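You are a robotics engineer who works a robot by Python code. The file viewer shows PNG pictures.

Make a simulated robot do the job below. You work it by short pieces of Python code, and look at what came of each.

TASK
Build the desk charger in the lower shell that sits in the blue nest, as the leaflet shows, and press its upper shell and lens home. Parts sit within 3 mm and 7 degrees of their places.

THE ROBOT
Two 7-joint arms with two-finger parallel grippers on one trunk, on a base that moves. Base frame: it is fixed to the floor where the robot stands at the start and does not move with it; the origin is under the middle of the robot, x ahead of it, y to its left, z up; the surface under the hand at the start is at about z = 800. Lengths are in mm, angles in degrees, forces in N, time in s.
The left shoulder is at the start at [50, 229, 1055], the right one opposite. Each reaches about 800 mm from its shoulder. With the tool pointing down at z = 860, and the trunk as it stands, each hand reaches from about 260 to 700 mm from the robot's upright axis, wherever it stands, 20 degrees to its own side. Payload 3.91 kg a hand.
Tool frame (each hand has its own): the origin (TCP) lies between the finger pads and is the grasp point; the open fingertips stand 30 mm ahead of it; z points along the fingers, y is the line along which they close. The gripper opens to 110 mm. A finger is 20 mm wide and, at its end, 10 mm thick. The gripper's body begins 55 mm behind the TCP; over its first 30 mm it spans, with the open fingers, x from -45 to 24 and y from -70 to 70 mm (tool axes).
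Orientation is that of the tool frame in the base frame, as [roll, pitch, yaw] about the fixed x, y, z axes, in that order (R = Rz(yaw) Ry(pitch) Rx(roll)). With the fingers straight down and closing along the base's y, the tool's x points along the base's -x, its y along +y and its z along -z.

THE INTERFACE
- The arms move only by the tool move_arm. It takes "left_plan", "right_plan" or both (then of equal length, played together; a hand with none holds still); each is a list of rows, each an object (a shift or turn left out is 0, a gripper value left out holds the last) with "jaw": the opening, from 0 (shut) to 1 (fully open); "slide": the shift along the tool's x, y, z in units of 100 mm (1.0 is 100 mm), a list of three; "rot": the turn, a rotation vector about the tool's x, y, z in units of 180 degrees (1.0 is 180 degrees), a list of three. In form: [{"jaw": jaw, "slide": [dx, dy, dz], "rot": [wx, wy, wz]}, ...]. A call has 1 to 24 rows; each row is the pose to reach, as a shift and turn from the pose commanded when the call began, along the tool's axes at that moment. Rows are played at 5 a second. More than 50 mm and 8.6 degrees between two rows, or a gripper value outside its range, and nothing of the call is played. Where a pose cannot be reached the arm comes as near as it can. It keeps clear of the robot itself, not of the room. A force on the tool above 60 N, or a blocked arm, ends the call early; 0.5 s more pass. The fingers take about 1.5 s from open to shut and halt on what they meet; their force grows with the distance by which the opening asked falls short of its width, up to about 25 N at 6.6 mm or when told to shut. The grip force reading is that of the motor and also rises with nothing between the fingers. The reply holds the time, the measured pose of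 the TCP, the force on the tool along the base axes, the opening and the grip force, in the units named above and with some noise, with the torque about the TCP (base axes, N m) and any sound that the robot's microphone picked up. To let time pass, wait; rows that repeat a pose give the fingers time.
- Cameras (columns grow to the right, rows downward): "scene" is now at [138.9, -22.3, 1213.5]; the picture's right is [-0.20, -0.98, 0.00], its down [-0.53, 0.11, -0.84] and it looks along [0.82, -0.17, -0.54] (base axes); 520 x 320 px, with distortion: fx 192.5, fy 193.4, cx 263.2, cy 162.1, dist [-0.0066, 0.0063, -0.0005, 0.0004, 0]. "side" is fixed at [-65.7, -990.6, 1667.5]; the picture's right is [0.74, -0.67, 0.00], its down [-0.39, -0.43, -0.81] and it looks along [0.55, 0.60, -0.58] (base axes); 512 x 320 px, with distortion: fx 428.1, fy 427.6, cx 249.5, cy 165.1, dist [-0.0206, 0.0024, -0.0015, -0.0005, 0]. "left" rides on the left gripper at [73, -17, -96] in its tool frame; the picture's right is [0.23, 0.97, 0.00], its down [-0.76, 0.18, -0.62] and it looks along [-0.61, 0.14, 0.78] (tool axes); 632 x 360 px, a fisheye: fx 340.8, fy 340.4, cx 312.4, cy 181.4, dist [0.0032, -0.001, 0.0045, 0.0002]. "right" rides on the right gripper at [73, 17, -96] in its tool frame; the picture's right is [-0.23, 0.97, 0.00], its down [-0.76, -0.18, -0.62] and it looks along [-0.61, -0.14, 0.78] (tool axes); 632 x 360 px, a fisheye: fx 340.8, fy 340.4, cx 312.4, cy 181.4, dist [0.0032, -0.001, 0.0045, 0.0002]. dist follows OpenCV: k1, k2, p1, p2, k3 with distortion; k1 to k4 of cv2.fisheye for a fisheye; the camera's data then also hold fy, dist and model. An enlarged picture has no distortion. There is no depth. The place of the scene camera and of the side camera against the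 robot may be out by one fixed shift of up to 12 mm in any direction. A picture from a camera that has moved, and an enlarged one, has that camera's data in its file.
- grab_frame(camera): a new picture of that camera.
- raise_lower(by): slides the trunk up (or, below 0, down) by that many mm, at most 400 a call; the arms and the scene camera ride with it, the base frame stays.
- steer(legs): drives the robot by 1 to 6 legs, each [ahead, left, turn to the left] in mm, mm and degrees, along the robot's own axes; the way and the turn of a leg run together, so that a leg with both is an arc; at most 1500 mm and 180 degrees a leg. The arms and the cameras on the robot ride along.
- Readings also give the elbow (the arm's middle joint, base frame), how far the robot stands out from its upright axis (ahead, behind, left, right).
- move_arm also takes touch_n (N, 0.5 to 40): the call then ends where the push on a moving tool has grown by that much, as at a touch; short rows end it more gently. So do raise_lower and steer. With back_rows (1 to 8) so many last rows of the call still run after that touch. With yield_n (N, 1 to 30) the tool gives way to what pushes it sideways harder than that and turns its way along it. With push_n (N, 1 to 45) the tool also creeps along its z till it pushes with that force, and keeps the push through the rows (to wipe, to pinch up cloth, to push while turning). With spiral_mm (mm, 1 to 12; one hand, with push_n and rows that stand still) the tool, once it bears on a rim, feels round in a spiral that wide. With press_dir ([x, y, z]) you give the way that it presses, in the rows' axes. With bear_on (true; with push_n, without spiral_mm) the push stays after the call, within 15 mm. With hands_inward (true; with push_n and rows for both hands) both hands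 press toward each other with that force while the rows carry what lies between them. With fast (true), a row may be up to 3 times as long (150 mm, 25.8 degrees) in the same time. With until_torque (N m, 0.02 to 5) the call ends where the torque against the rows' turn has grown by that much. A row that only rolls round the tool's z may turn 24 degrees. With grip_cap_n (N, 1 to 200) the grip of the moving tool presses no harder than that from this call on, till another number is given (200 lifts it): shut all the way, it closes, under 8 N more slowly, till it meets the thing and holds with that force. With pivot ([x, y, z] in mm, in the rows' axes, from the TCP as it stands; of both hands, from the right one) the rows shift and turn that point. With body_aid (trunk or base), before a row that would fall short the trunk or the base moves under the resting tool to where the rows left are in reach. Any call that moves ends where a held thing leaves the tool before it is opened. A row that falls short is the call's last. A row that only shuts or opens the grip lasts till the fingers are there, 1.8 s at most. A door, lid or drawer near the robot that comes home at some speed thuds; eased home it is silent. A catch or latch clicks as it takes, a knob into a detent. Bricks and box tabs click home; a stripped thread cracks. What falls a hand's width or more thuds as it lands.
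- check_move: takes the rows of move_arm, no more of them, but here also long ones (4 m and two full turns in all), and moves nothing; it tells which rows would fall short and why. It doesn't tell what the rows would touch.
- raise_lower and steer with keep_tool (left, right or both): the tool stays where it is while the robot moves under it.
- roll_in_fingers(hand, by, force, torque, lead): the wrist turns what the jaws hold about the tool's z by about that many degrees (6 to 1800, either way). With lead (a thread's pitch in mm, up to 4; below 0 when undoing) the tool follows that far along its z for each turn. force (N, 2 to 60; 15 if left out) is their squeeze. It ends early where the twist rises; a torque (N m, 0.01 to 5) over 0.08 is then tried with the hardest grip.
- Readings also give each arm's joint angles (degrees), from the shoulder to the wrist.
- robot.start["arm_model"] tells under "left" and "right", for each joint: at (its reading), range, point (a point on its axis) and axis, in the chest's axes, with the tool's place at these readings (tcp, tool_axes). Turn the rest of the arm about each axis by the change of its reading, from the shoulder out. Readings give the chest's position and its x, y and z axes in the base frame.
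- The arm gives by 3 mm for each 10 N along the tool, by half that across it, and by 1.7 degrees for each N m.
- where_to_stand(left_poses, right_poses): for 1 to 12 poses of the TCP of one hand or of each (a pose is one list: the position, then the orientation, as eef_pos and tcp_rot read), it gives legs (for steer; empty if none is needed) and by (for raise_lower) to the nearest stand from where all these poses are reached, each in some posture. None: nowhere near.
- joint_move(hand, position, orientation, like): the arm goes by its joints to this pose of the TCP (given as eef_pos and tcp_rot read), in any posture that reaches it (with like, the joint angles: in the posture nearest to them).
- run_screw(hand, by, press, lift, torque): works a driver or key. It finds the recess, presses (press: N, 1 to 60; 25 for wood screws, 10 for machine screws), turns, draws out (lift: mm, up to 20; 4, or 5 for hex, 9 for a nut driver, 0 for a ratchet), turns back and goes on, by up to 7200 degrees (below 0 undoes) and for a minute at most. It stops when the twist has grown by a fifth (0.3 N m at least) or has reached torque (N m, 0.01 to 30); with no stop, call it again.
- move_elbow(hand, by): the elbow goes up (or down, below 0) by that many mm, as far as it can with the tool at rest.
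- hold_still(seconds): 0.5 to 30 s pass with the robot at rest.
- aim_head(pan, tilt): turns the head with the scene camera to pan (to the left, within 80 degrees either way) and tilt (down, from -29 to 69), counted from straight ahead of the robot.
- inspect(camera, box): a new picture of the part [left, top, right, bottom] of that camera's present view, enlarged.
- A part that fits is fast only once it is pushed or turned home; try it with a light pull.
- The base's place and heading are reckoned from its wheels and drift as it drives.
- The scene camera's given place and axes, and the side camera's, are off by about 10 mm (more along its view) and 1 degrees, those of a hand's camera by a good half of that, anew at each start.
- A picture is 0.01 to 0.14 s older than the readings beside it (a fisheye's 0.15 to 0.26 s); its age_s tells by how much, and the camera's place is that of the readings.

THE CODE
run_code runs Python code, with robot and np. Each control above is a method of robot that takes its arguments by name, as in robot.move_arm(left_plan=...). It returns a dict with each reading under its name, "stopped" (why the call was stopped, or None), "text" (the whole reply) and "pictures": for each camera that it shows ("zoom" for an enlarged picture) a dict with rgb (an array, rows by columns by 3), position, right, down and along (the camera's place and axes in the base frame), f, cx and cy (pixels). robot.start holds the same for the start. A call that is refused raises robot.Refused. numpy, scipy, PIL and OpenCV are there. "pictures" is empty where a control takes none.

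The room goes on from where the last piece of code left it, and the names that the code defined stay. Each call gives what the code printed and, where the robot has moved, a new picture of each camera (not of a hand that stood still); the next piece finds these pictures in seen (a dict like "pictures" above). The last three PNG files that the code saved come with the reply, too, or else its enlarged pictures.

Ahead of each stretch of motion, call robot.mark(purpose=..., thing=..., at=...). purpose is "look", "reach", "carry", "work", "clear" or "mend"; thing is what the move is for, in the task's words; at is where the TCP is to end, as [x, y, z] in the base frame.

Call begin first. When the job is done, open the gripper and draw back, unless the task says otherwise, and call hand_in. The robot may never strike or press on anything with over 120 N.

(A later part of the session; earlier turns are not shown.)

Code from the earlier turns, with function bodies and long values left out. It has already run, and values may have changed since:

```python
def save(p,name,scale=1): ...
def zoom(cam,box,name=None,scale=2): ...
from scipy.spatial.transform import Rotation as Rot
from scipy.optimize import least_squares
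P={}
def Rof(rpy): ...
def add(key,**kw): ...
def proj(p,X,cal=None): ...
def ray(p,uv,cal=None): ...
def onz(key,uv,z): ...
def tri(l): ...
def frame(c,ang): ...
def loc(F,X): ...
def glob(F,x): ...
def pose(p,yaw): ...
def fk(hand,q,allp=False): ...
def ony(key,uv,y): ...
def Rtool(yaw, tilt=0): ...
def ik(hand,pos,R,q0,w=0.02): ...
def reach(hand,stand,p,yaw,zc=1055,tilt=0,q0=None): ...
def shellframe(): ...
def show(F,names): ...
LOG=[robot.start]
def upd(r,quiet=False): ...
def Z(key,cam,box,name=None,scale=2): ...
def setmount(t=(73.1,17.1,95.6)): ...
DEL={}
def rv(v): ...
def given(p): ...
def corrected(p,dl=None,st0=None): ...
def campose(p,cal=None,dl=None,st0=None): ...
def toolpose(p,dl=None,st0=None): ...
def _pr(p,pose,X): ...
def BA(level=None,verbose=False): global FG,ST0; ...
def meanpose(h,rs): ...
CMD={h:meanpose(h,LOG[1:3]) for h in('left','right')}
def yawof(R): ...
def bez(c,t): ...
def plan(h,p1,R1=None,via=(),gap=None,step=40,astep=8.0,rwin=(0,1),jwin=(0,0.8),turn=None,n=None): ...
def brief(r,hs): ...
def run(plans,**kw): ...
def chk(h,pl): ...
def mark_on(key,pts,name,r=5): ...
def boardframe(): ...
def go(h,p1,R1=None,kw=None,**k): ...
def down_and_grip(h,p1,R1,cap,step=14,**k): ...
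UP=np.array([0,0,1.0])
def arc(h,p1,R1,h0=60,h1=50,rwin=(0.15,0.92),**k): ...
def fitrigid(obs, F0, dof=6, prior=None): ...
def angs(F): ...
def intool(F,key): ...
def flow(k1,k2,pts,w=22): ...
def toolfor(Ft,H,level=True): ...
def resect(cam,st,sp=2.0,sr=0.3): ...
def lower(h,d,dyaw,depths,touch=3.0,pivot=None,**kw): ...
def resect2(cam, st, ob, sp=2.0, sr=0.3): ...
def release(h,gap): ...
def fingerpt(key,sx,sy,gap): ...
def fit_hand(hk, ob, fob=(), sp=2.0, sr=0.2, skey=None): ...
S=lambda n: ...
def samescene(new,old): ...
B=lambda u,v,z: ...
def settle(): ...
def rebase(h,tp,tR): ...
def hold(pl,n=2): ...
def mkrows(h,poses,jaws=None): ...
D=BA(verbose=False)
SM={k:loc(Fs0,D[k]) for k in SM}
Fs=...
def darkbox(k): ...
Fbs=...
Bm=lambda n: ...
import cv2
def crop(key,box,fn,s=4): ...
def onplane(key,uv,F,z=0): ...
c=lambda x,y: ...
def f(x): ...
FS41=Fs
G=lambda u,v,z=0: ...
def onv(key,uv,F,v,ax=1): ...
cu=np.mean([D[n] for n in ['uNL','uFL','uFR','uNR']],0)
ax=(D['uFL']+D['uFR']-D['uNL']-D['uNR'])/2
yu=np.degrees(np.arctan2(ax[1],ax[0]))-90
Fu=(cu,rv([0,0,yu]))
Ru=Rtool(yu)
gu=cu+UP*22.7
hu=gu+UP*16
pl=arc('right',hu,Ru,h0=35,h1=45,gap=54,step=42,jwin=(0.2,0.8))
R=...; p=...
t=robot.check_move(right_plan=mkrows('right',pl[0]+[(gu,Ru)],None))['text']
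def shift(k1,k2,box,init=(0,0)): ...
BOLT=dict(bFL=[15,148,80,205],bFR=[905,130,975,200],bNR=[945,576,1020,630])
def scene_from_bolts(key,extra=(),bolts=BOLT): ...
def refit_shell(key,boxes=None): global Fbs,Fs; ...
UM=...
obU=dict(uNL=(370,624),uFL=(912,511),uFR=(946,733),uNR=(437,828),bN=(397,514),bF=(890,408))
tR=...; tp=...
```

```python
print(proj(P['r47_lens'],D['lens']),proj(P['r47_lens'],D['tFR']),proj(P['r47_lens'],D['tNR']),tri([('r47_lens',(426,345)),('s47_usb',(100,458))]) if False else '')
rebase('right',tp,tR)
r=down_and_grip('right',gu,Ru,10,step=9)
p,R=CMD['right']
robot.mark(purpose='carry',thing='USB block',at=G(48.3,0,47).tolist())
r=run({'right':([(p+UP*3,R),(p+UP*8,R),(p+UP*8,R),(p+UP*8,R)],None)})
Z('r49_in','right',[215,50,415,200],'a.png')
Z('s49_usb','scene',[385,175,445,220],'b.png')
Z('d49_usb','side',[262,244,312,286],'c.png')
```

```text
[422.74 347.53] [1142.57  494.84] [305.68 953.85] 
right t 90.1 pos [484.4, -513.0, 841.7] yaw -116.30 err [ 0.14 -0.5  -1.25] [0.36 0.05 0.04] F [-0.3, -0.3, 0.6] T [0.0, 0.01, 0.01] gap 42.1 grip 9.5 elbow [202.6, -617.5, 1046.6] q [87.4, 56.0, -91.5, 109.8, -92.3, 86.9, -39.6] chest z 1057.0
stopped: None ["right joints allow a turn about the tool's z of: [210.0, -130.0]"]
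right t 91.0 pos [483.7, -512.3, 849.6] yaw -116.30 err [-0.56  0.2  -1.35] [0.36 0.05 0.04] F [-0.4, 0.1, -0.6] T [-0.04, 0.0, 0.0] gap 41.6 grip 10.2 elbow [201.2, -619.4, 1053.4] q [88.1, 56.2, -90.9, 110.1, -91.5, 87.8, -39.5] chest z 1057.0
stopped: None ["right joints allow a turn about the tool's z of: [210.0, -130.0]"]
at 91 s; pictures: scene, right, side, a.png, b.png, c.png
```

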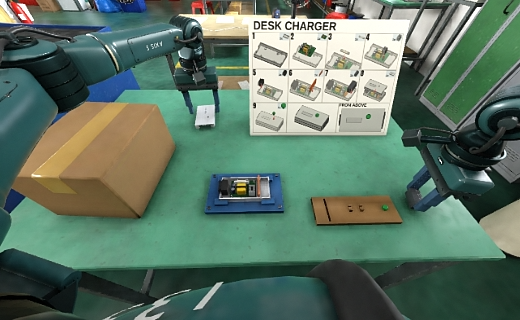

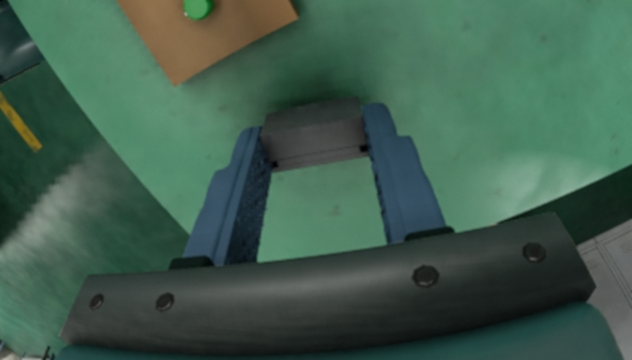

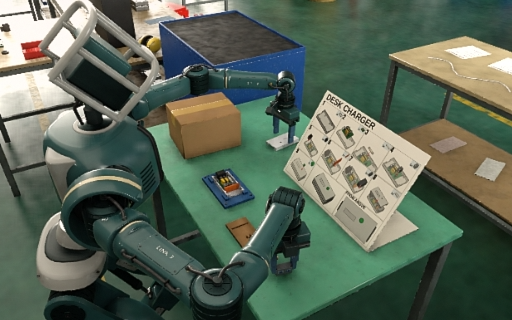

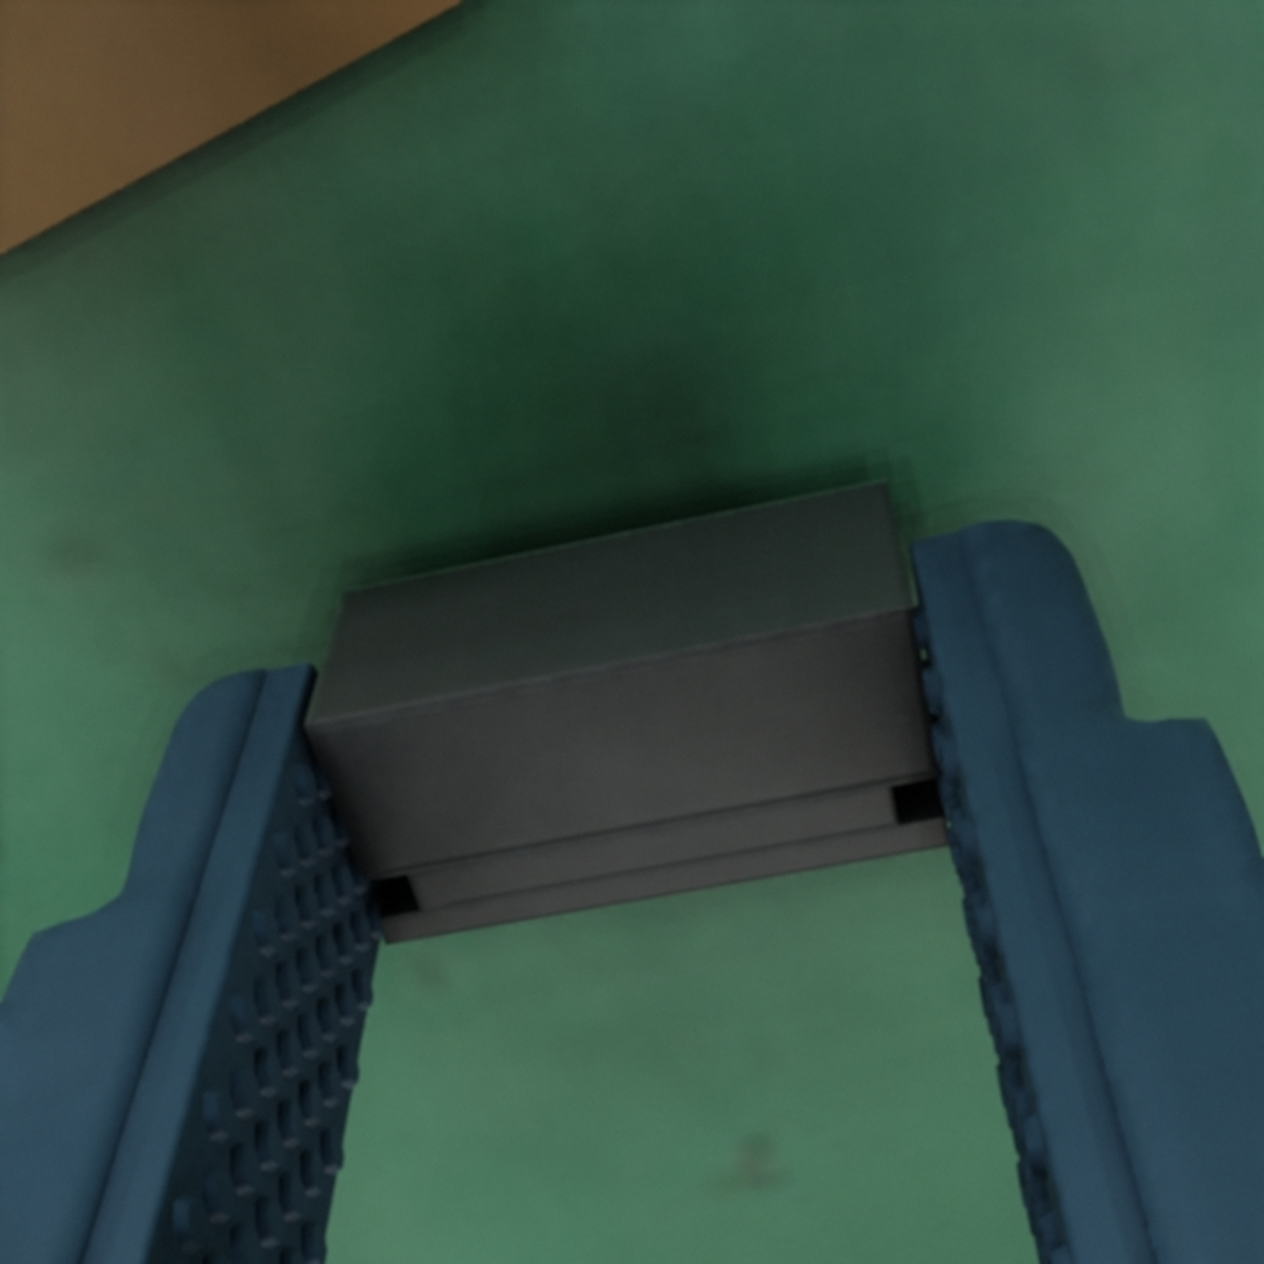

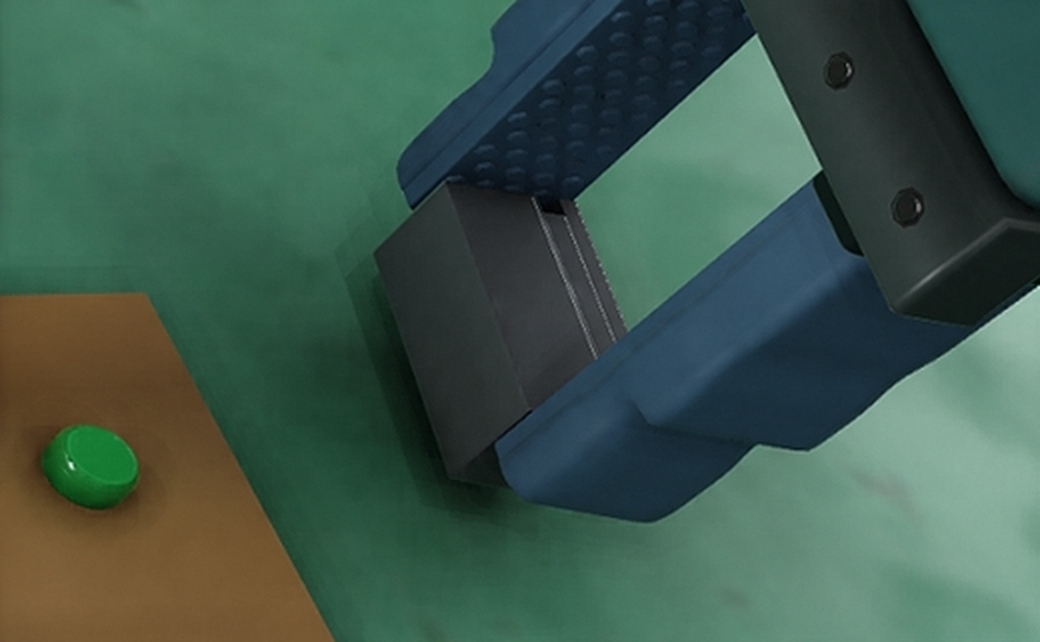

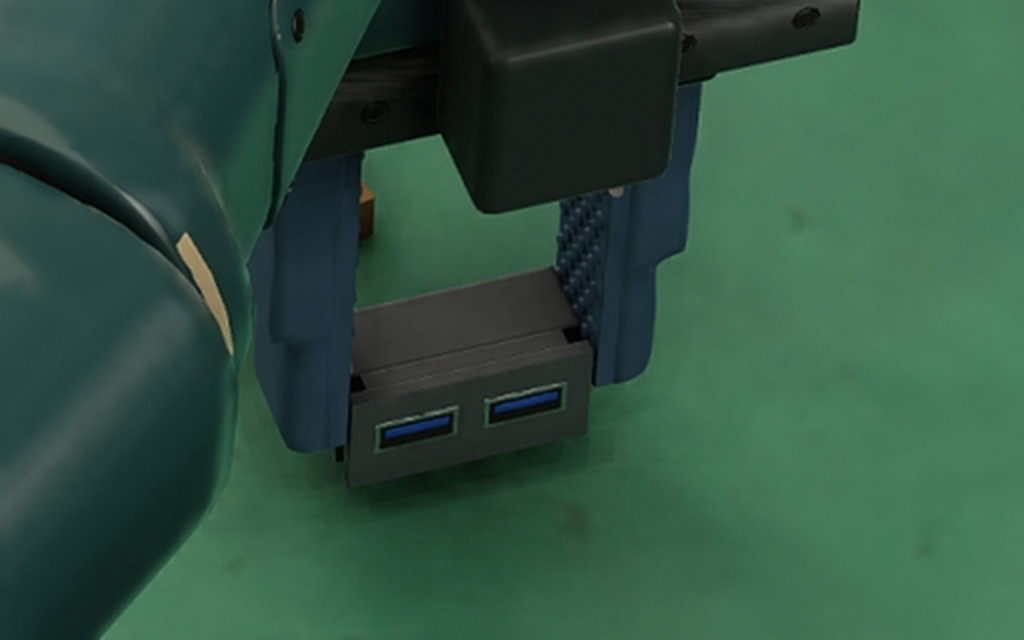

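```python
obU=dict(uNL=(305,724),uFL=(913,607),uFR=(948,845),uNR=(386,943),bN=(343,593),bF=(885,481))
tp,tR=toolpose(P['r49_in'])
Fu2=fitrigid([('r49_in',UM[n],uv) for n,uv in obU.items()],(tp-UP*22,Fu[1]),6,prior=[10,10,10,1,1,2])
HU=intool(Fu2,'r49_in'); print(HU[0],np.degrees(Rot.from_matrix(HU[1]@np.diag([-1,1,-1])).as_rotvec()))
for n,uv in dict(g1N=(366,880),g1F=(938,776),g2N=(379,917),g2F=(944,816),nN1=(408,876),nN2=(419,910),nF1=(891,787),nF2=(897,824)).items(): print(n,onplane('r49_in',uv,Fu2))
Ft=(G(53.65-5.37,0,20.3+3.5),Fs[1])
pt,Rt=toolfor(Ft,HU); print(pt,yawof(Rt))
pl=arc('right',pt,Rt,h0=65,h1=42,step=36,rwin=(0.1,0.85))
for p,R in pl[0]: print(loc(Fs,p)-[0,0,42.5],round(yawof(R),1))
chk('right',pl)
```

```text
fit res [ 0.2  1.  -0.2 -0.   0.3 -1.  -0.8 -0.1  0.1 -0.6  0.5  0.7]
[-0.03 -0.06 21.01] [-0.01 -0.77  0.22]
g1N [  3.76 -20.67   0.  ]
g1F [ 3.71 20.94  0.  ]
g2N [  7.12 -20.71   0.  ]
g2F [ 7.07 20.94  0.  ]
nN1 [  4.06 -17.58   0.  ]
nN2 [  7.13 -17.64   0.  ]
nF1 [ 3.91 17.63  0.  ]
nF2 [ 7.04 17.62  0.  ]
[ 590.57 -201.12  870.13] -102.90745537319295
[369.89 -32.18  -2.81] -116.3
[352.62 -30.45   9.45] -115.4
[328.2  -28.    18.44] -114.0
[299.17 -25.09  24.94] -112.6
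[267.09 -21.88  29.39] -111.2
[233.21 -18.48  32.05] -109.9
[198.72 -15.02  33.04] -108.5
[164.74 -11.62  32.48] -107.1
[132.42  -8.38  30.39] -105.7
[102.89  -5.42  26.75] -104.4
[77.41 -2.86 21.43] -103.0
[57.57 -0.87 13.83] -102.9
[48.25  0.06  2.31] -102.9
every row is in reach
at 91 s; pictures: scene, side
```

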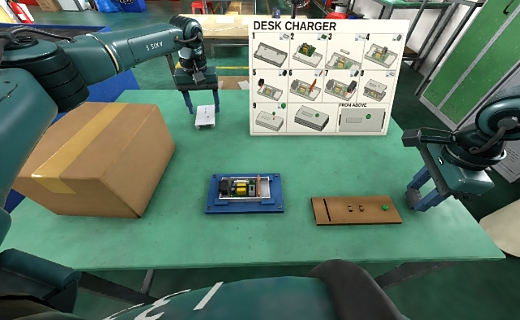

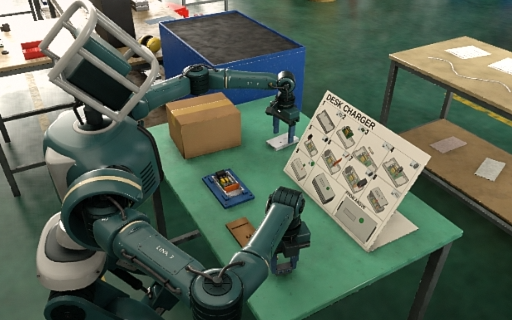

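```python
r=run({'right':hold(pl,3)})
Z('r50_in','right',[215,50,415,200],'a.png')
Z('s50_nest','scene',[215,163,280,208],'b.png')
Z('r50_all','right',[200,0,440,200],'c.png')
```

```text
right t 94.3 pos [590.3, -200.5, 870.1] yaw -103.10 err [-0.27  0.62 -0.03] [ 0.42 -0.4  -0.19] F [0.0, -0.6, 0.5] T [-0.01, 0.02, 0.0] gap 41.6 grip 9.6 elbow [433.0, -460.3, 1060.8] q [91.3, 2.5, -90.2, 95.0, -88.9, 89.2, -14.2] chest z 1054.0
stopped: None ["right joints allow a turn about the tool's z of: [190.0, -150.0]"]
at 94 s; pictures: scene, right, side, a.png, b.png, c.png
```

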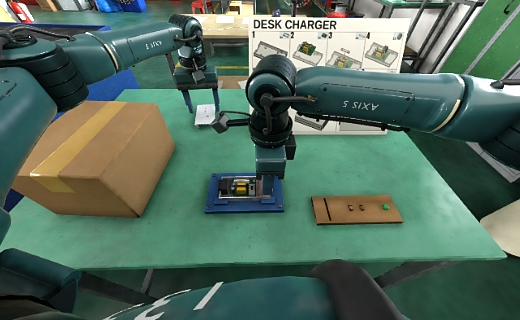

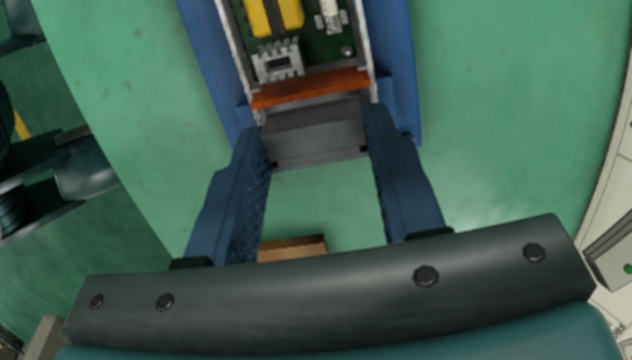

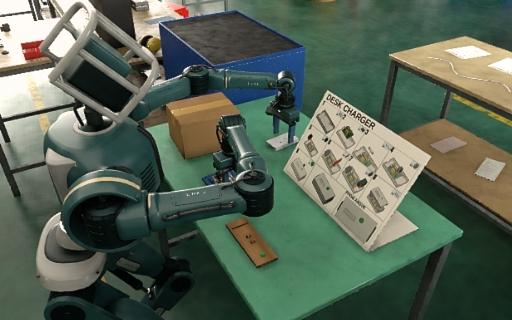

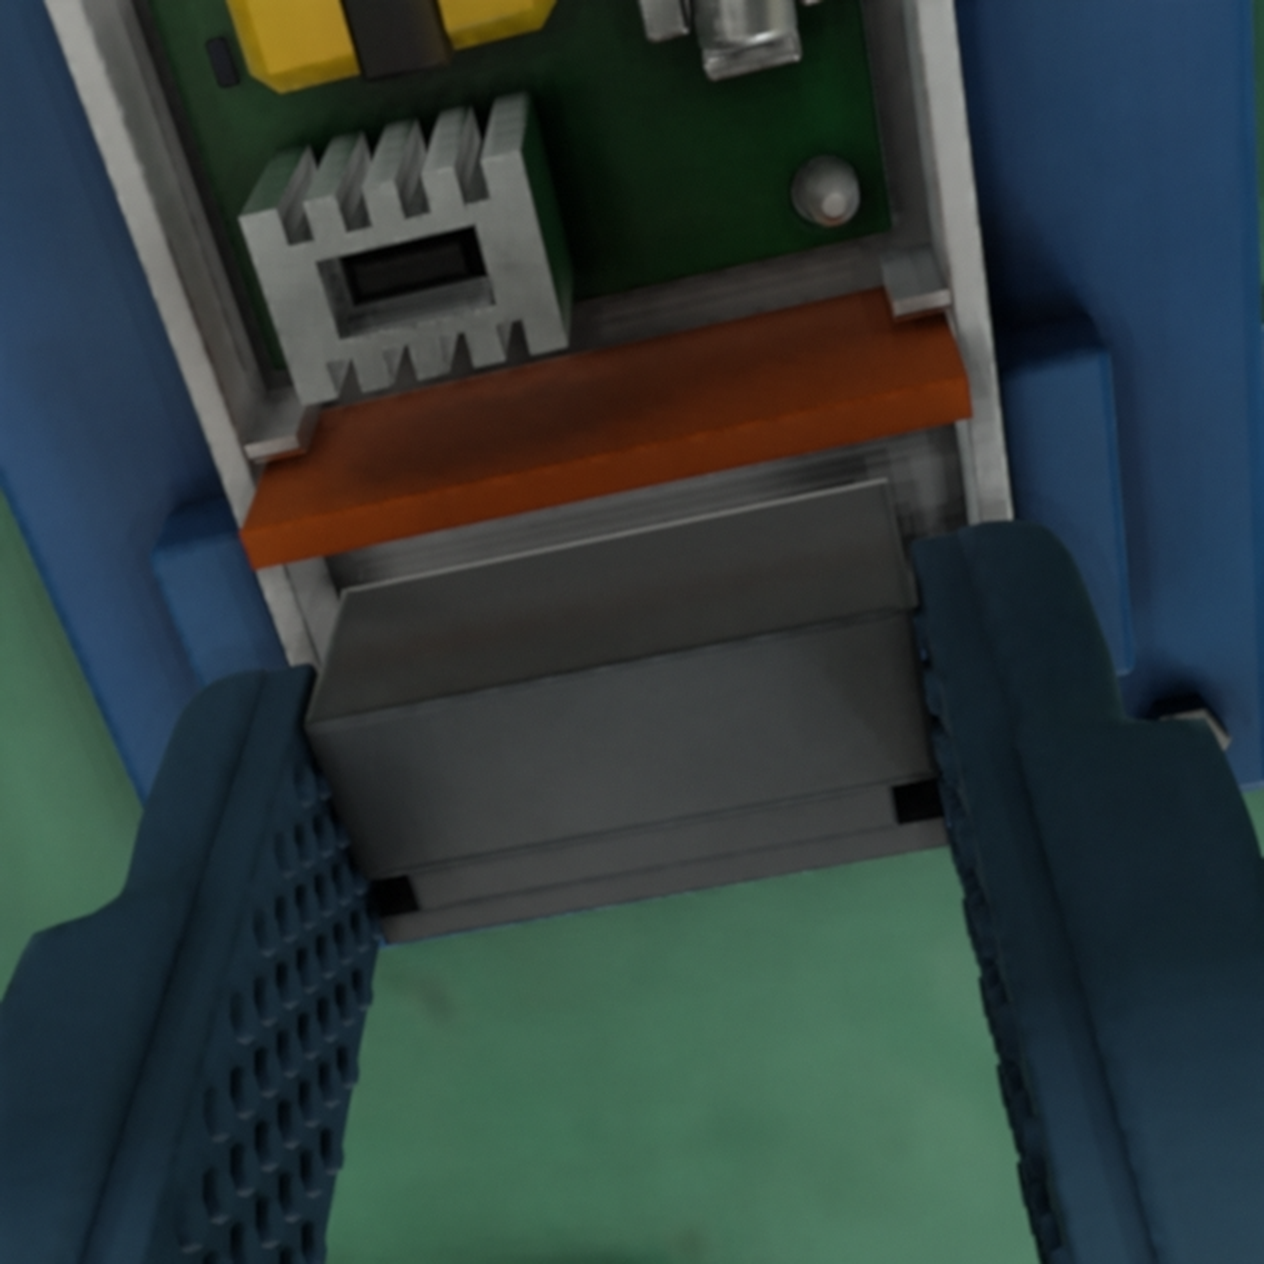

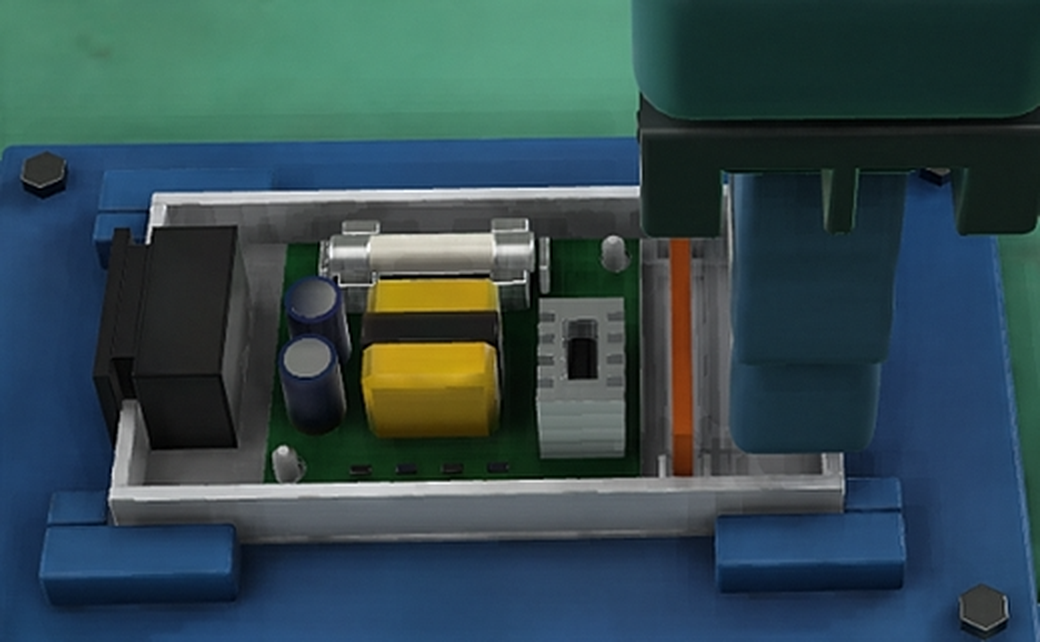

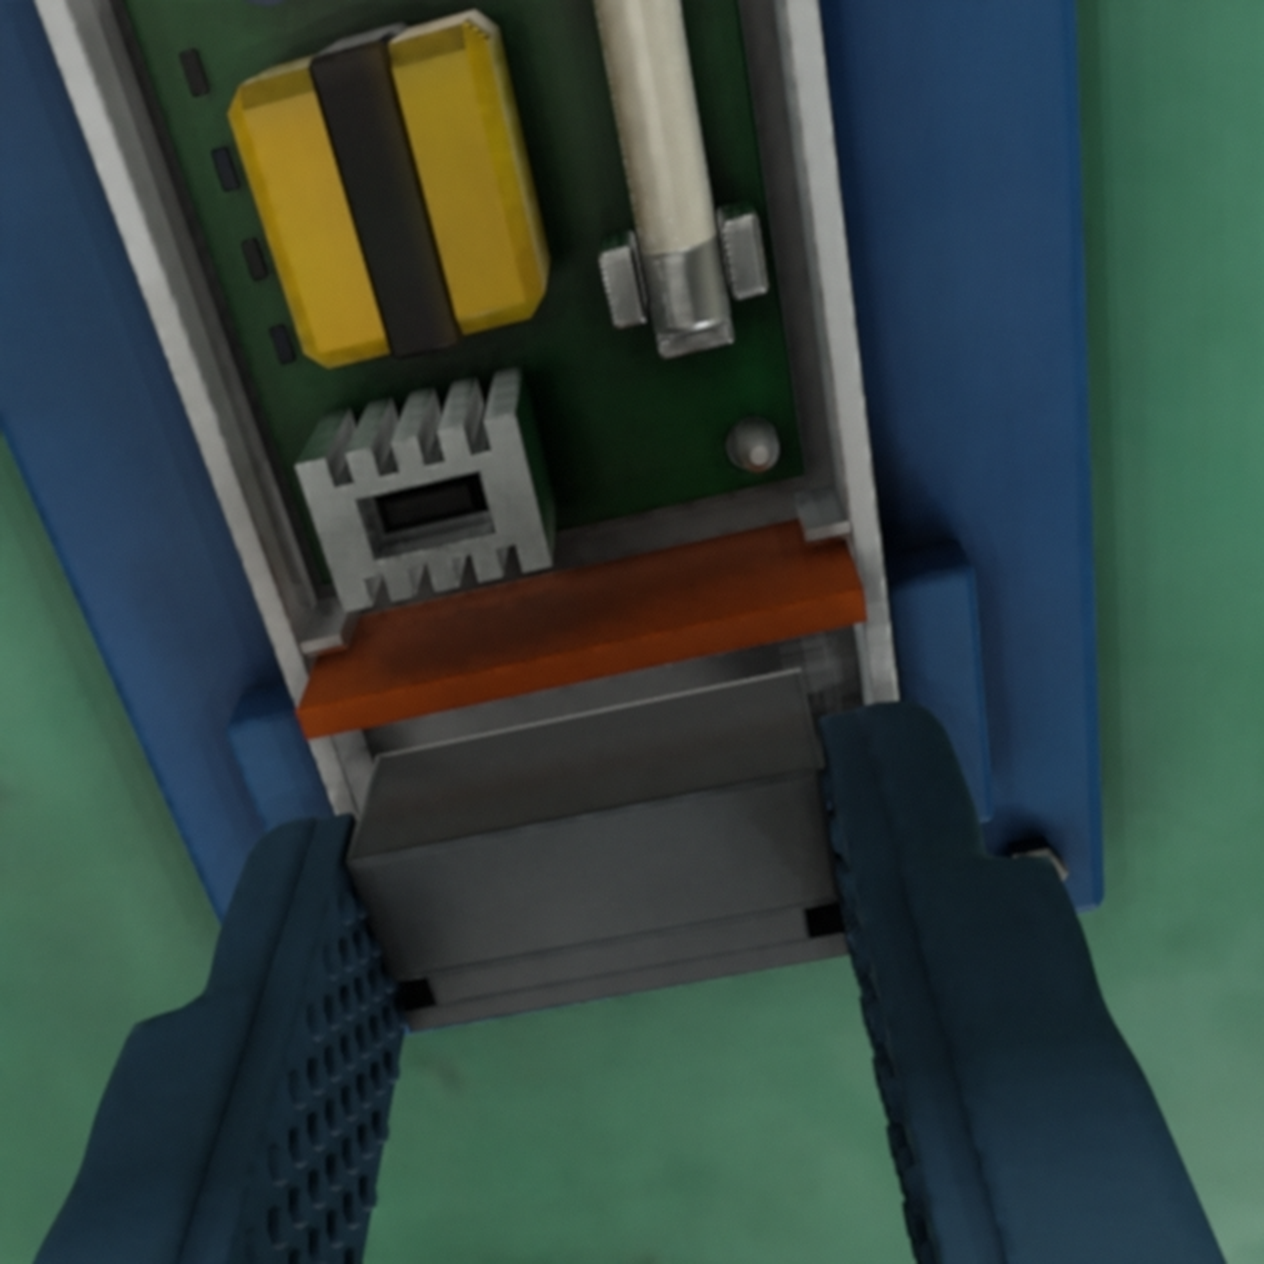

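```python
print(LOG[-1]['left_eef_pos'])
scene_from_bolts('s50_nest',bolts={k:BOLT[k] for k in ('bFL','bNR')})
refit_shell('s50_nest',dict(sNR=[800,470,850,520],sFL=[140,185,200,225],sNL=[100,470,150,510]))
# heat sink corners in the shell frame, from the earlier picture (shell was then at +0.32,-0.14)
F45=(glob(FS41,[0.32,-0.14,0]),rv([0,0,0.03])@FS41[1])
HS={n:onplane('r45_in',uv,F45,8.7) for n,uv in dict(NL=(284,540),FL=(560,483),FR=(606,655),NR=(342,707)).items()}; print(HS)
pf=onplane('r45_in',(867,504),F45,-1.5); print(pf)
ob=[('r50_in',G(28.2,22.4),(896,318)),('r50_in',G(28.2,-22.4),(303,455)),('r50_in',G(28.2,26.45),(949,306)),('r50_in',G(28.2,-26.45),(248,464)),('r50_in',G(*pf),(833,204))]+[('r50_in',G(*HS[n]),uv) for n,uv in dict(NL=(240,217),FL=(520,151),FR=(568,346),NR=(301,404)).items()]
tp,tR=fit_hand('r50_in',ob,sp=2.5,sr=0.2)
obU=dict(uNL=(305,724),uFL=(913,607),uFR=(948,845),uNR=(386,943),bN=(343,591),bF=(886,479))
Fu3=fitrigid([('r50_in',UM[n],uv) for n,uv in obU.items()],(tp+tR@HU[0],tR@HU[1]),6,prior=[1,1,1,1,1,2])
print(tp,angs((tp,tR)),angs(Fu3),angs(Fs))
for X in [[0,0,0],[5.4,-19,-20.3],[5.4,19,-20.3]]: print(loc(Fs,glob(Fu3,X)))
for n,uv in dict(farout=(1013,519),farin=(980,519),nearout=(290,664),nearin=(283,570),nearout2=(257,572),farout2=(953,10),nearout3=(50,10)).items(): print(n,onplane('r50_in',uv,Fs,0))
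for sx in (1,-1): print(proj(P['s50_nest'],tp+tR@np.array([sx*10,-41.6/2-10,30])))
crop('s50_nest',(700,340,900,520),'a.png',5)
crop('s43_nest',(580,350,780,530),'b.png',5)
```

```text
[924.6, -84.9, 856.6]
resect scene 50 [-0.12 -0.03  0.01  0.    0.01 -0.01] res [-0. -0.  0.  0.]
fit res [-0.5 -0.4  0.7  0.1 -0.2  0.4]
shell moved [ 0.31 -0.26  0.  ] [   0.      0.   -103.37]
{'NL': array([  9.29, -18.93,   8.7 ]), 'FL': array([ 9.46, -0.07,  8.7 ]), 'FR': array([22.28, -0.03,  8.7 ]), 'NR': array([ 22.21, -19.08,   8.7 ])}
[19.97 19.27 -1.5 ]
hand ('right', 50) [-1.08 -0.15  0.39  0.39 -0.28 -0.11] res [-0.1 -0.6 -1.8 -3.3  2.  -1.   0.4 -1.9 -0.3  0.4  0.2  1.2 -0.2  1.9 -0.   1.1 -0.1  1.7]
fit res [-0.3  0.8 -0.   0.   0.7 -1.3 -0.7 -0.8  0.1 -0.   0.2  1.2]
[ 588.52 -201.13  869.43] [179.48  -0.89  76.72] [   0.69    0.37 -103.45] [   0.      0.   -103.37]
[48.38 -1.35 23.23]
[ 53.62 -20.11   2.67]
[53.67 17.89  3.13]
farout [45.43 28.93  0.  ]
farin [44.87 26.48  0.  ]
nearout [ 45.11 -28.89   0.  ]
nearin [ 37.21 -26.8    0.  ]
nearout2 [ 36.92 -28.83   0.  ]
farout2 [ 9.12 28.87  0.  ]
nearout3 [ -4.06 -28.89   0.  ]
[735.32 458.76]
[872.72 457.7 ]
at 94 s; pictures: a.png, b.png
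```

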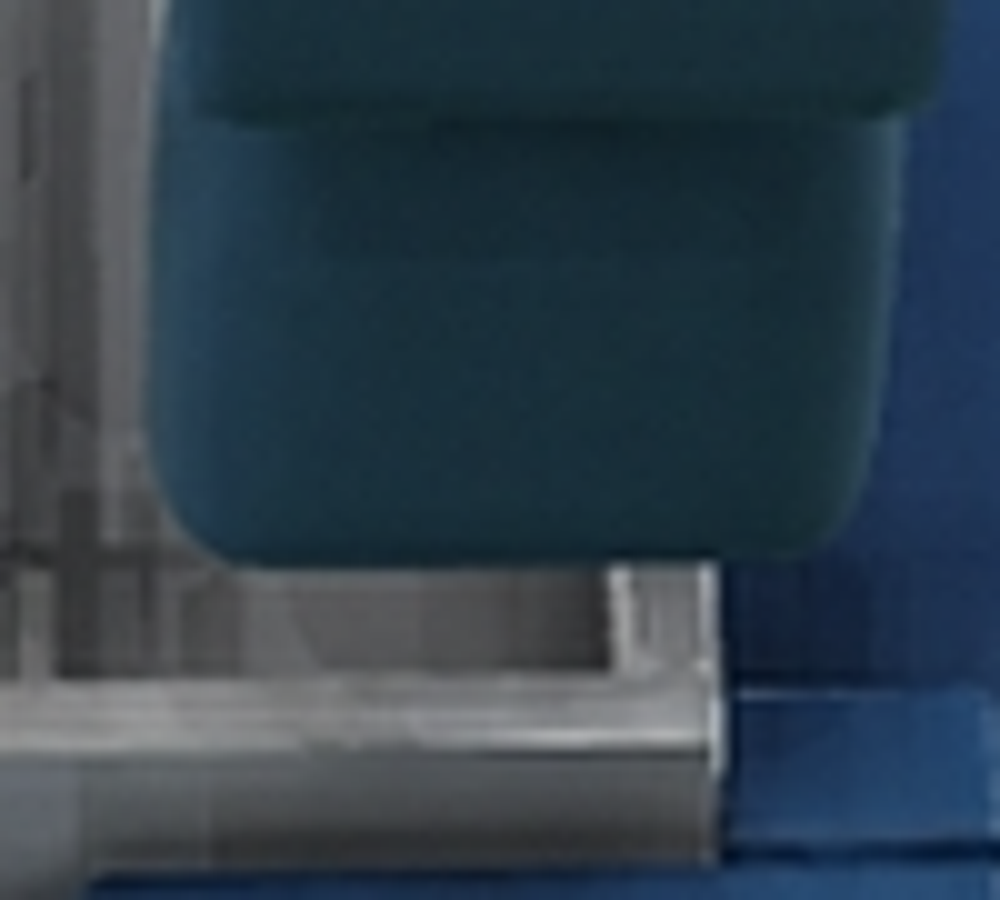

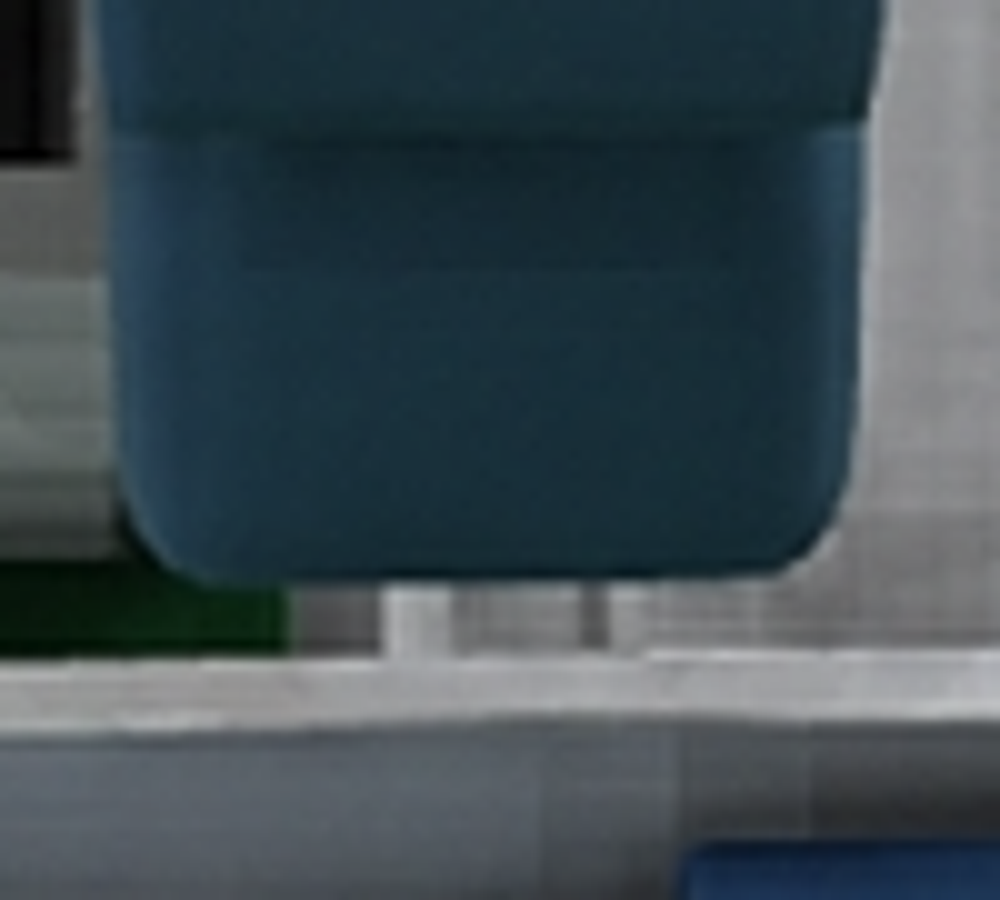

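```python
refit_shell('s47_nest')
ex=[('s50_nest',X,proj(P['s47_nest'],X)+np.array(shift('s47_nest','s50_nest',b)[:2])) for X,b in [(S('sFL'),[140,190,200,230]),(S('sNL'),[100,478,150,518]),(G(*pf),[595,235,635,285]),(G(16,-9,8.7),[535,300,630,400]),(G(54.9,-28.9,-3),[815,490,860,540])]]
scene_from_bolts('s50_nest',ex,bolts={k:BOLT[k] for k in ('bFL','bNR')})
print('wall edge',onplane('s50_nest',(700+600/5-.4,340+750/5-.4),Fs,0),onplane('s50_nest',(700+720/5-.4,340+600/5-.4),Fs,0),onplane('s50_nest',(700+613/5-.4,340+600/5-.4),Fs,0))
ob=[('r50_in',G(28.2,22.4),(896,318)),('r50_in',G(28.2,-22.4),(303,455)),('r50_in',G(28.2,26.45),(949,306)),('r50_in',G(28.2,-26.45),(248,464)),('r50_in',G(*pf),(833,204))]+[('r50_in',G(*HS[n]),uv) for n,uv in dict(NL=(240,217),FL=(520,151),FR=(568,346),NR=(301,404)).items()]
key=('right',50)
for wz in (0,1):
    def f(x):
        DEL[key]=x; tp,tR=toolpose(P['r50_in'])
        r=[(proj(P[k],X)-np.array(uv))/2 for k,X,uv in ob]
        r.append(np.array([onplane('r50_in',(1013,519),Fs,0)[1]-28.9,onplane('r50_in',(290,664),Fs,0)[1]+28.9,onplane('r50_in',(953,10),Fs,0)[1]-28.9,onplane('r50_in',(50,10),Fs,0)[1]+28.9])/0.15)
        r.append(wz*(proj(P['s50_nest'],tp+tR@np.array([0,-41.6/2-10,30]))-np.array([803.5,453.9]))/1.0)
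        return np.concatenate(r+[x[:3]/2.5,x[3:]/0.2])
    s=least_squares(f,np.zeros(6)); f(s.x); print(s.x,np.round(s.fun,1)); tp,tR=toolpose(P['r50_in'])
    Fu3=fitrigid([('r50_in',UM[n],uv) for n,uv in obU.items()],(tp+tR@HU[0],tR@HU[1]),6,prior=[1,1,1,1,1,2])
    print(loc(Fs,tp),angs((tp,tR)),angs(Fu3),angs(Fs), intool(Fu3,'r50_in')[0])
    for X in [[0,0,0],[5.4,-19,-20.3],[5.4,19,-20.3]]: print(loc(Fs,glob(Fu3,X)))
```

```text
fit res [ 0.1 -0.1 -0.2 -0.3  0.   0.1 -0.   0.2]
shell moved [ 0.34 -0.02  0.  ] [   0.      0.   -103.13]
resect scene 50 [-0.02 -0.12 -0.18 -0.03  0.01  0.04] res [-0.1 -0.2 -0.1  0.7  0.1  0.2  0.2  0.2 -0.   0.2 -0.1 -0.1  0.1 -0.9]
wall edge [ 51.06 -29.11   0.  ] [ 54.93 -23.94   0.  ] [ 51.7  -23.87   0.  ]
[-0.62 -0.24  0.44  0.33 -0.2   0.09] [-0.1 -0.7 -1.4 -2.8  1.7 -1.   0.4 -1.6 -0.3  0.2  0.1  1.1 -0.3  1.8 -0.1  0.9 -0.1  1.5  0.1 -0.2 -0.2  0.2  0.   0.  -0.2 -0.1  0.2  1.6 -1.   0.4]
fit res [-0.3  0.8 -0.   0.   0.7 -1.3 -0.7 -0.8  0.1 -0.   0.2  1.2]
[48.71 -1.47 44.17] [179.55  -0.81  76.91] [   0.63    0.29 -103.26] [   0.      0.   -103.13] [ 0.06 -0.04 20.89]
[48.35 -1.34 23.28]
[ 53.61 -20.13   2.75]
[53.7  17.86  3.16]
[-0.52 -0.15  0.7   0.3  -0.13  0.07] [-0.4 -0.7 -1.2 -3.   1.3 -1.   0.7 -1.8 -0.6  0.3  0.3  1.3 -0.4  2.  -0.2  1.   0.1  1.5  0.4 -0.6  0.2 -0.   0.6  0.7 -0.2 -0.1  0.3  1.5 -0.6  0.4]
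fit res [-0.3  0.8 -0.   0.   0.7 -1.3 -0.7 -0.8  0.1 -0.   0.2  1.2]
[48.6  -1.39 44.43] [179.61  -0.77  76.9 ] [   0.56    0.25 -103.27] [   0.      0.   -103.13] [ 0.06 -0.04 20.89]
[48.26 -1.29 23.54]
[ 53.52 -20.1    3.03]
[53.62 17.9   3.41]
at 94 s; pictures: none, as the robot has not moved
```

```python
U=Fs[1][:,0]; V=Fs[1][:,1]
d=-0.1*U+1.15*V
robot.mark(purpose='carry',thing='USB block',at=(CMD['right'][0]+d-14*UP).tolist())
r=lower('right',d[:2],0.14,[0.7,1.8,3,4.5,6.5,9,11.5,13.2,14.2,14.2,14.2],touch=3.5)
Z('r51_in','right',[215,50,415,200],'a.png')
Z('s51_nest','scene',[215,163,280,208],'b.png')
```

```text
right t 96.2 pos [592.3, -201.5, 865.3] yaw -103.10 err [0. 0. 0.] [ 0.32 -0.38 -0.33] F [-0.2, -0.5, 0.6] T [-0.01, -0.02, 0.0] gap 41.6 grip 9.3 elbow [435.4, -459.1, 1055.3] q [90.8, 2.4, -90.7, 94.3, -89.4, 88.8, -14.8] chest z 1053.9
stopped: stopped in row 7 (right hand): the force on the tool changed by as much as was asked; the commanded pose now lies on the row's line, as far along as the tool got ["right joints allow a turn about the tool's z of: [190.0, -150.0]", "stopped in row 7 (right hand): the force on the tool changed by as much as was asked; the commanded pose now lies on the row's line, as far along as the tool got"]
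at 96 s; pictures: scene, right, side, a.png, b.png
```

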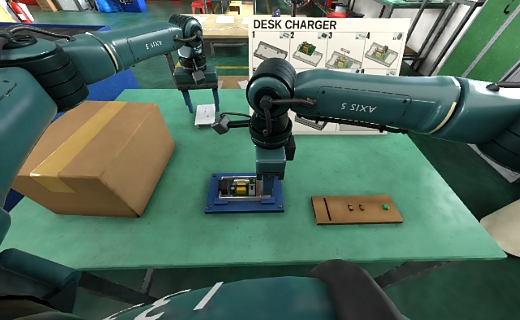

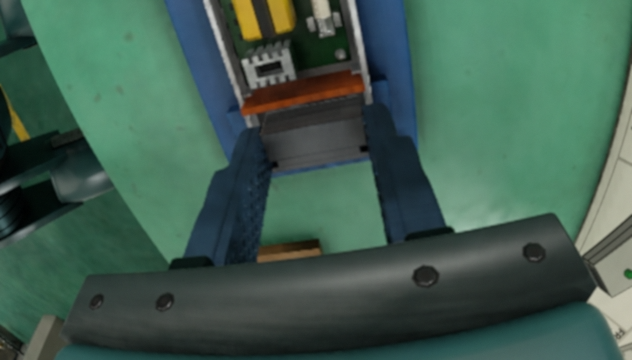

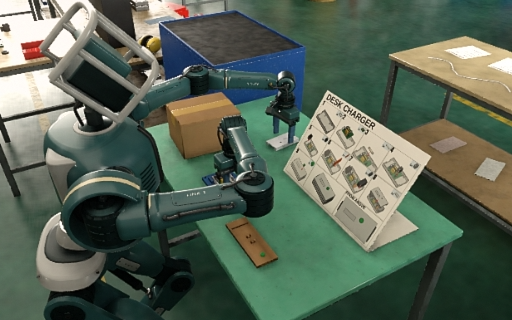

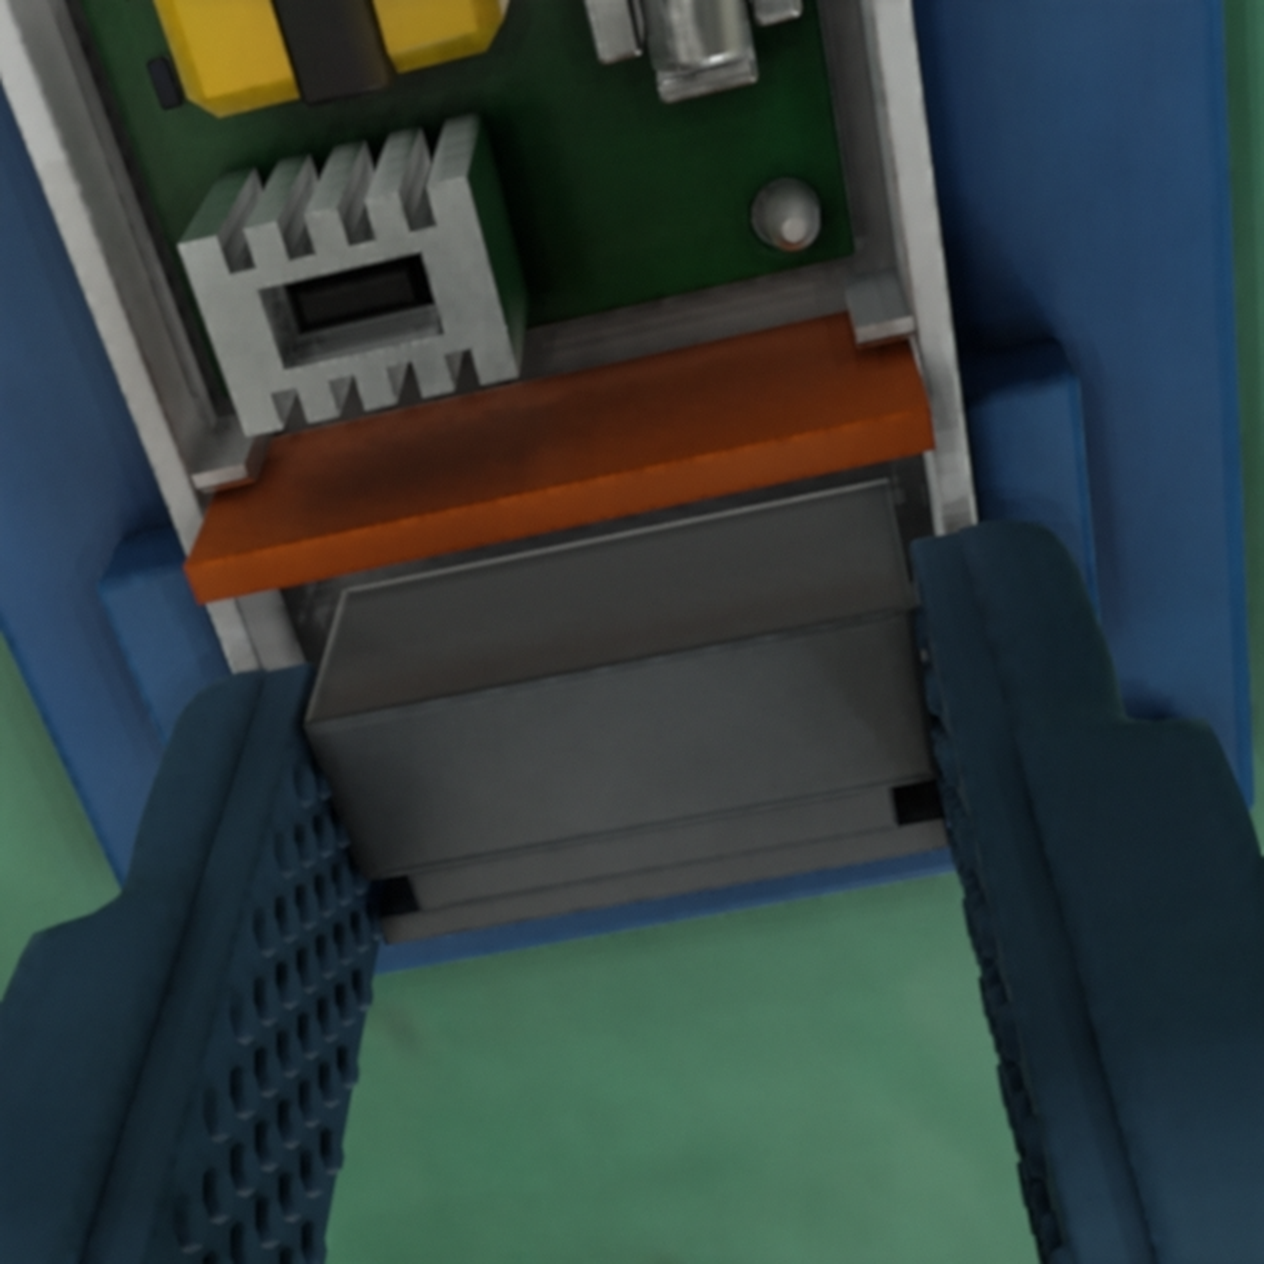

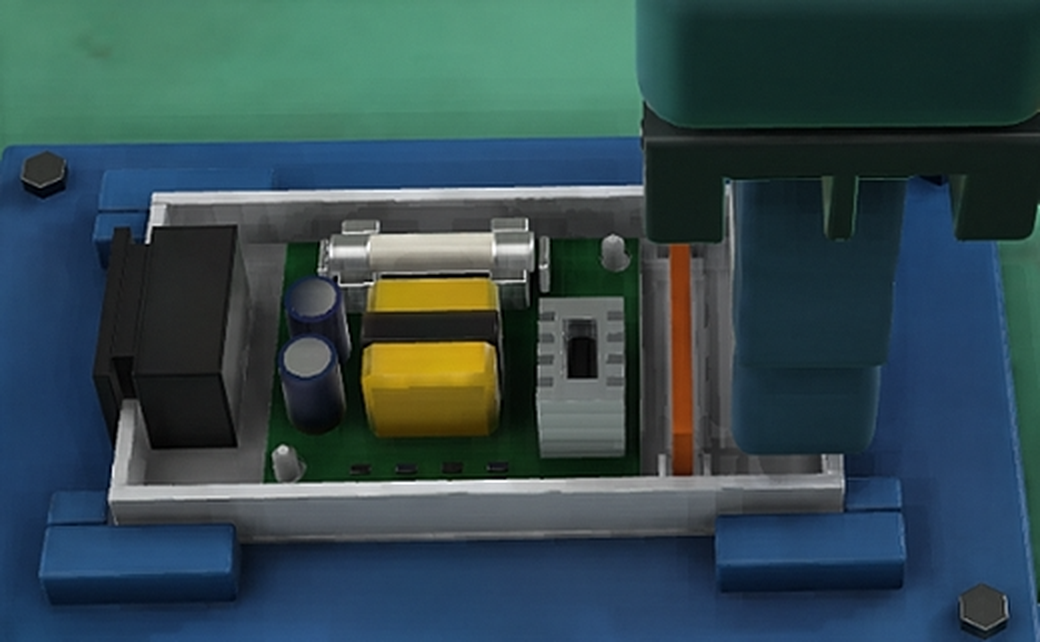

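```python
samescene('s51_nest','s50_nest')
for n,b in dict(bolt=BOLT['bNR'],sNL=[100,470,150,510],hs=[535,296,630,400],sNR=[815,480,860,530],fing=[725,350,890,462]).items(): print(n,np.round(shift('s50_nest','s51_nest',b),2))
def fitU(hk,ob,lines,fing=None,obU=obU):
    key=('right',P[hk]['st'])
    def f(x):
        DEL[key]=x; tp,tR=toolpose(P[hk])
        r=[(proj(P[hk],X)-np.array(uv))/2 for X,uv in ob]
        r.append(np.array([onplane(hk,uv,Fs,0)[1]-v for uv,v in lines])/0.15)
        if fing: r.append((proj(P[fing[0]],tp+tR@np.array([0,-41.6/2-10,30]))-np.array(fing[1]))/1.0)
        return np.concatenate(r+[x[:3]/2.5,x[3:]/0.2])
    s=least_squares(f,np.zeros(6)); f(s.x); print(s.x,np.round(s.fun,1)); tp,tR=toolpose(P[hk])
    F=fitrigid([(hk,UM[n],uv) for n,uv in obU.items()],(tp+tR@HU[0],tR@HU[1]),6,prior=[1,1,1,1,1,2])
    print(loc(Fs,tp),angs((tp,tR)),angs(F),angs(Fs), intool(F,hk)[0])
    for X in [[0,0,0],[5.4,-19,-20.3],[5.4,19,-20.3]]: print(loc(Fs,glob(F,X)))
    return tp,tR,F
sf=np.array(shift('s50_nest','s51_nest',[725,350,890,462])[:2])
ob=[(G(28.2,22.4),(859,347)),(G(28.2,-22.4),(251,479)),(G(28.2,26.45),(914,334)),(G(28.2,-26.45),(196,491)),(G(*pf),(792,230))]+[(G(*HS[n]),uv) for n,uv in dict(NL=(179,244),FL=(466,175),FR=(519,378),NR=(246,437)).items()]
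tp,tR,Fu3=fitU('r51_in',ob,[((977,522),28.9),((231,670),-28.9),((913,10),28.9),((2,85),-28.9)],('s51_nest',np.array([803.5,453.9])+sf),dict(obU,bN=(343,592),bF=(888,480)))
```

```text
bolt [ 0.03 -0.64  0.98]
sNL [-0.22 -0.19  0.99]
hs [-0.07 -0.56  0.99]
sNR [-0.28 -0.53  0.99]
fing [0.28 1.42 0.96]
[-0.83  0.02  0.25  0.21 -0.04  0.09] [-0.6 -1.2 -1.1 -0.3  0.9 -1.1  0.2 -0.6  0.  -0.   0.3  1.3 -0.   3.  -0.2  0.  -0.4  0.4  0.3 -0.7  0.8 -1.3  2.   0.3 -0.3  0.   0.1  1.1 -0.2  0.5]
fit res [-0.3  0.6  0.2  0.   1.1 -0.6 -0.7 -0.4  0.8 -0.5 -1.   0.9]
[49.01  1.71 39.38] [179.64  -0.65  76.98] [   0.63   -0.06 -103.16] [   0.      0.   -103.13] [ 0.09 -0.03 20.82]
[48.68  1.81 18.57]
[ 54.09 -16.96  -1.93]
[54.12 21.03 -1.51]
at 96 s; pictures: none, as the robot has not moved
```

```python
p,R=CMD['right']
ps=[(p-0.3*U*a-2.0*V*a-UP*z,R) for a,z in [(0.45,0),(0.85,0.2),(1,0.5),(1,0.8),(1,2),(1,4),(1,6.5),(1,8.3),(1,9.3),(1,9.3),(1,9.3)]]
r=run({'right':(ps,None)},touch_n=4)
Z('r52_in','right',[215,50,415,200],'a.png')
Z('s52_nest','scene',[215,163,280,208],'b.png')
```

```text
right t 98.6 pos [590.3, -201.1, 856.7] yaw -103.10 err [-0.12 -0.35  0.7 ] [ 0.42 -0.4  -0.33] F [0.4, -0.1, 1.2] T [0.02, 0.0, -0.02] gap 41.6 grip 9.9 elbow [434.2, -458.8, 1056.0] q [90.0, 2.5, -91.5, 94.8, -90.3, 88.0, -14.3] chest z 1054.0
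stopped: None ["right joints allow a turn about the tool's z of: [180.0, -150.0]"]
at 99 s; pictures: scene, right, side, a.png, b.png
```

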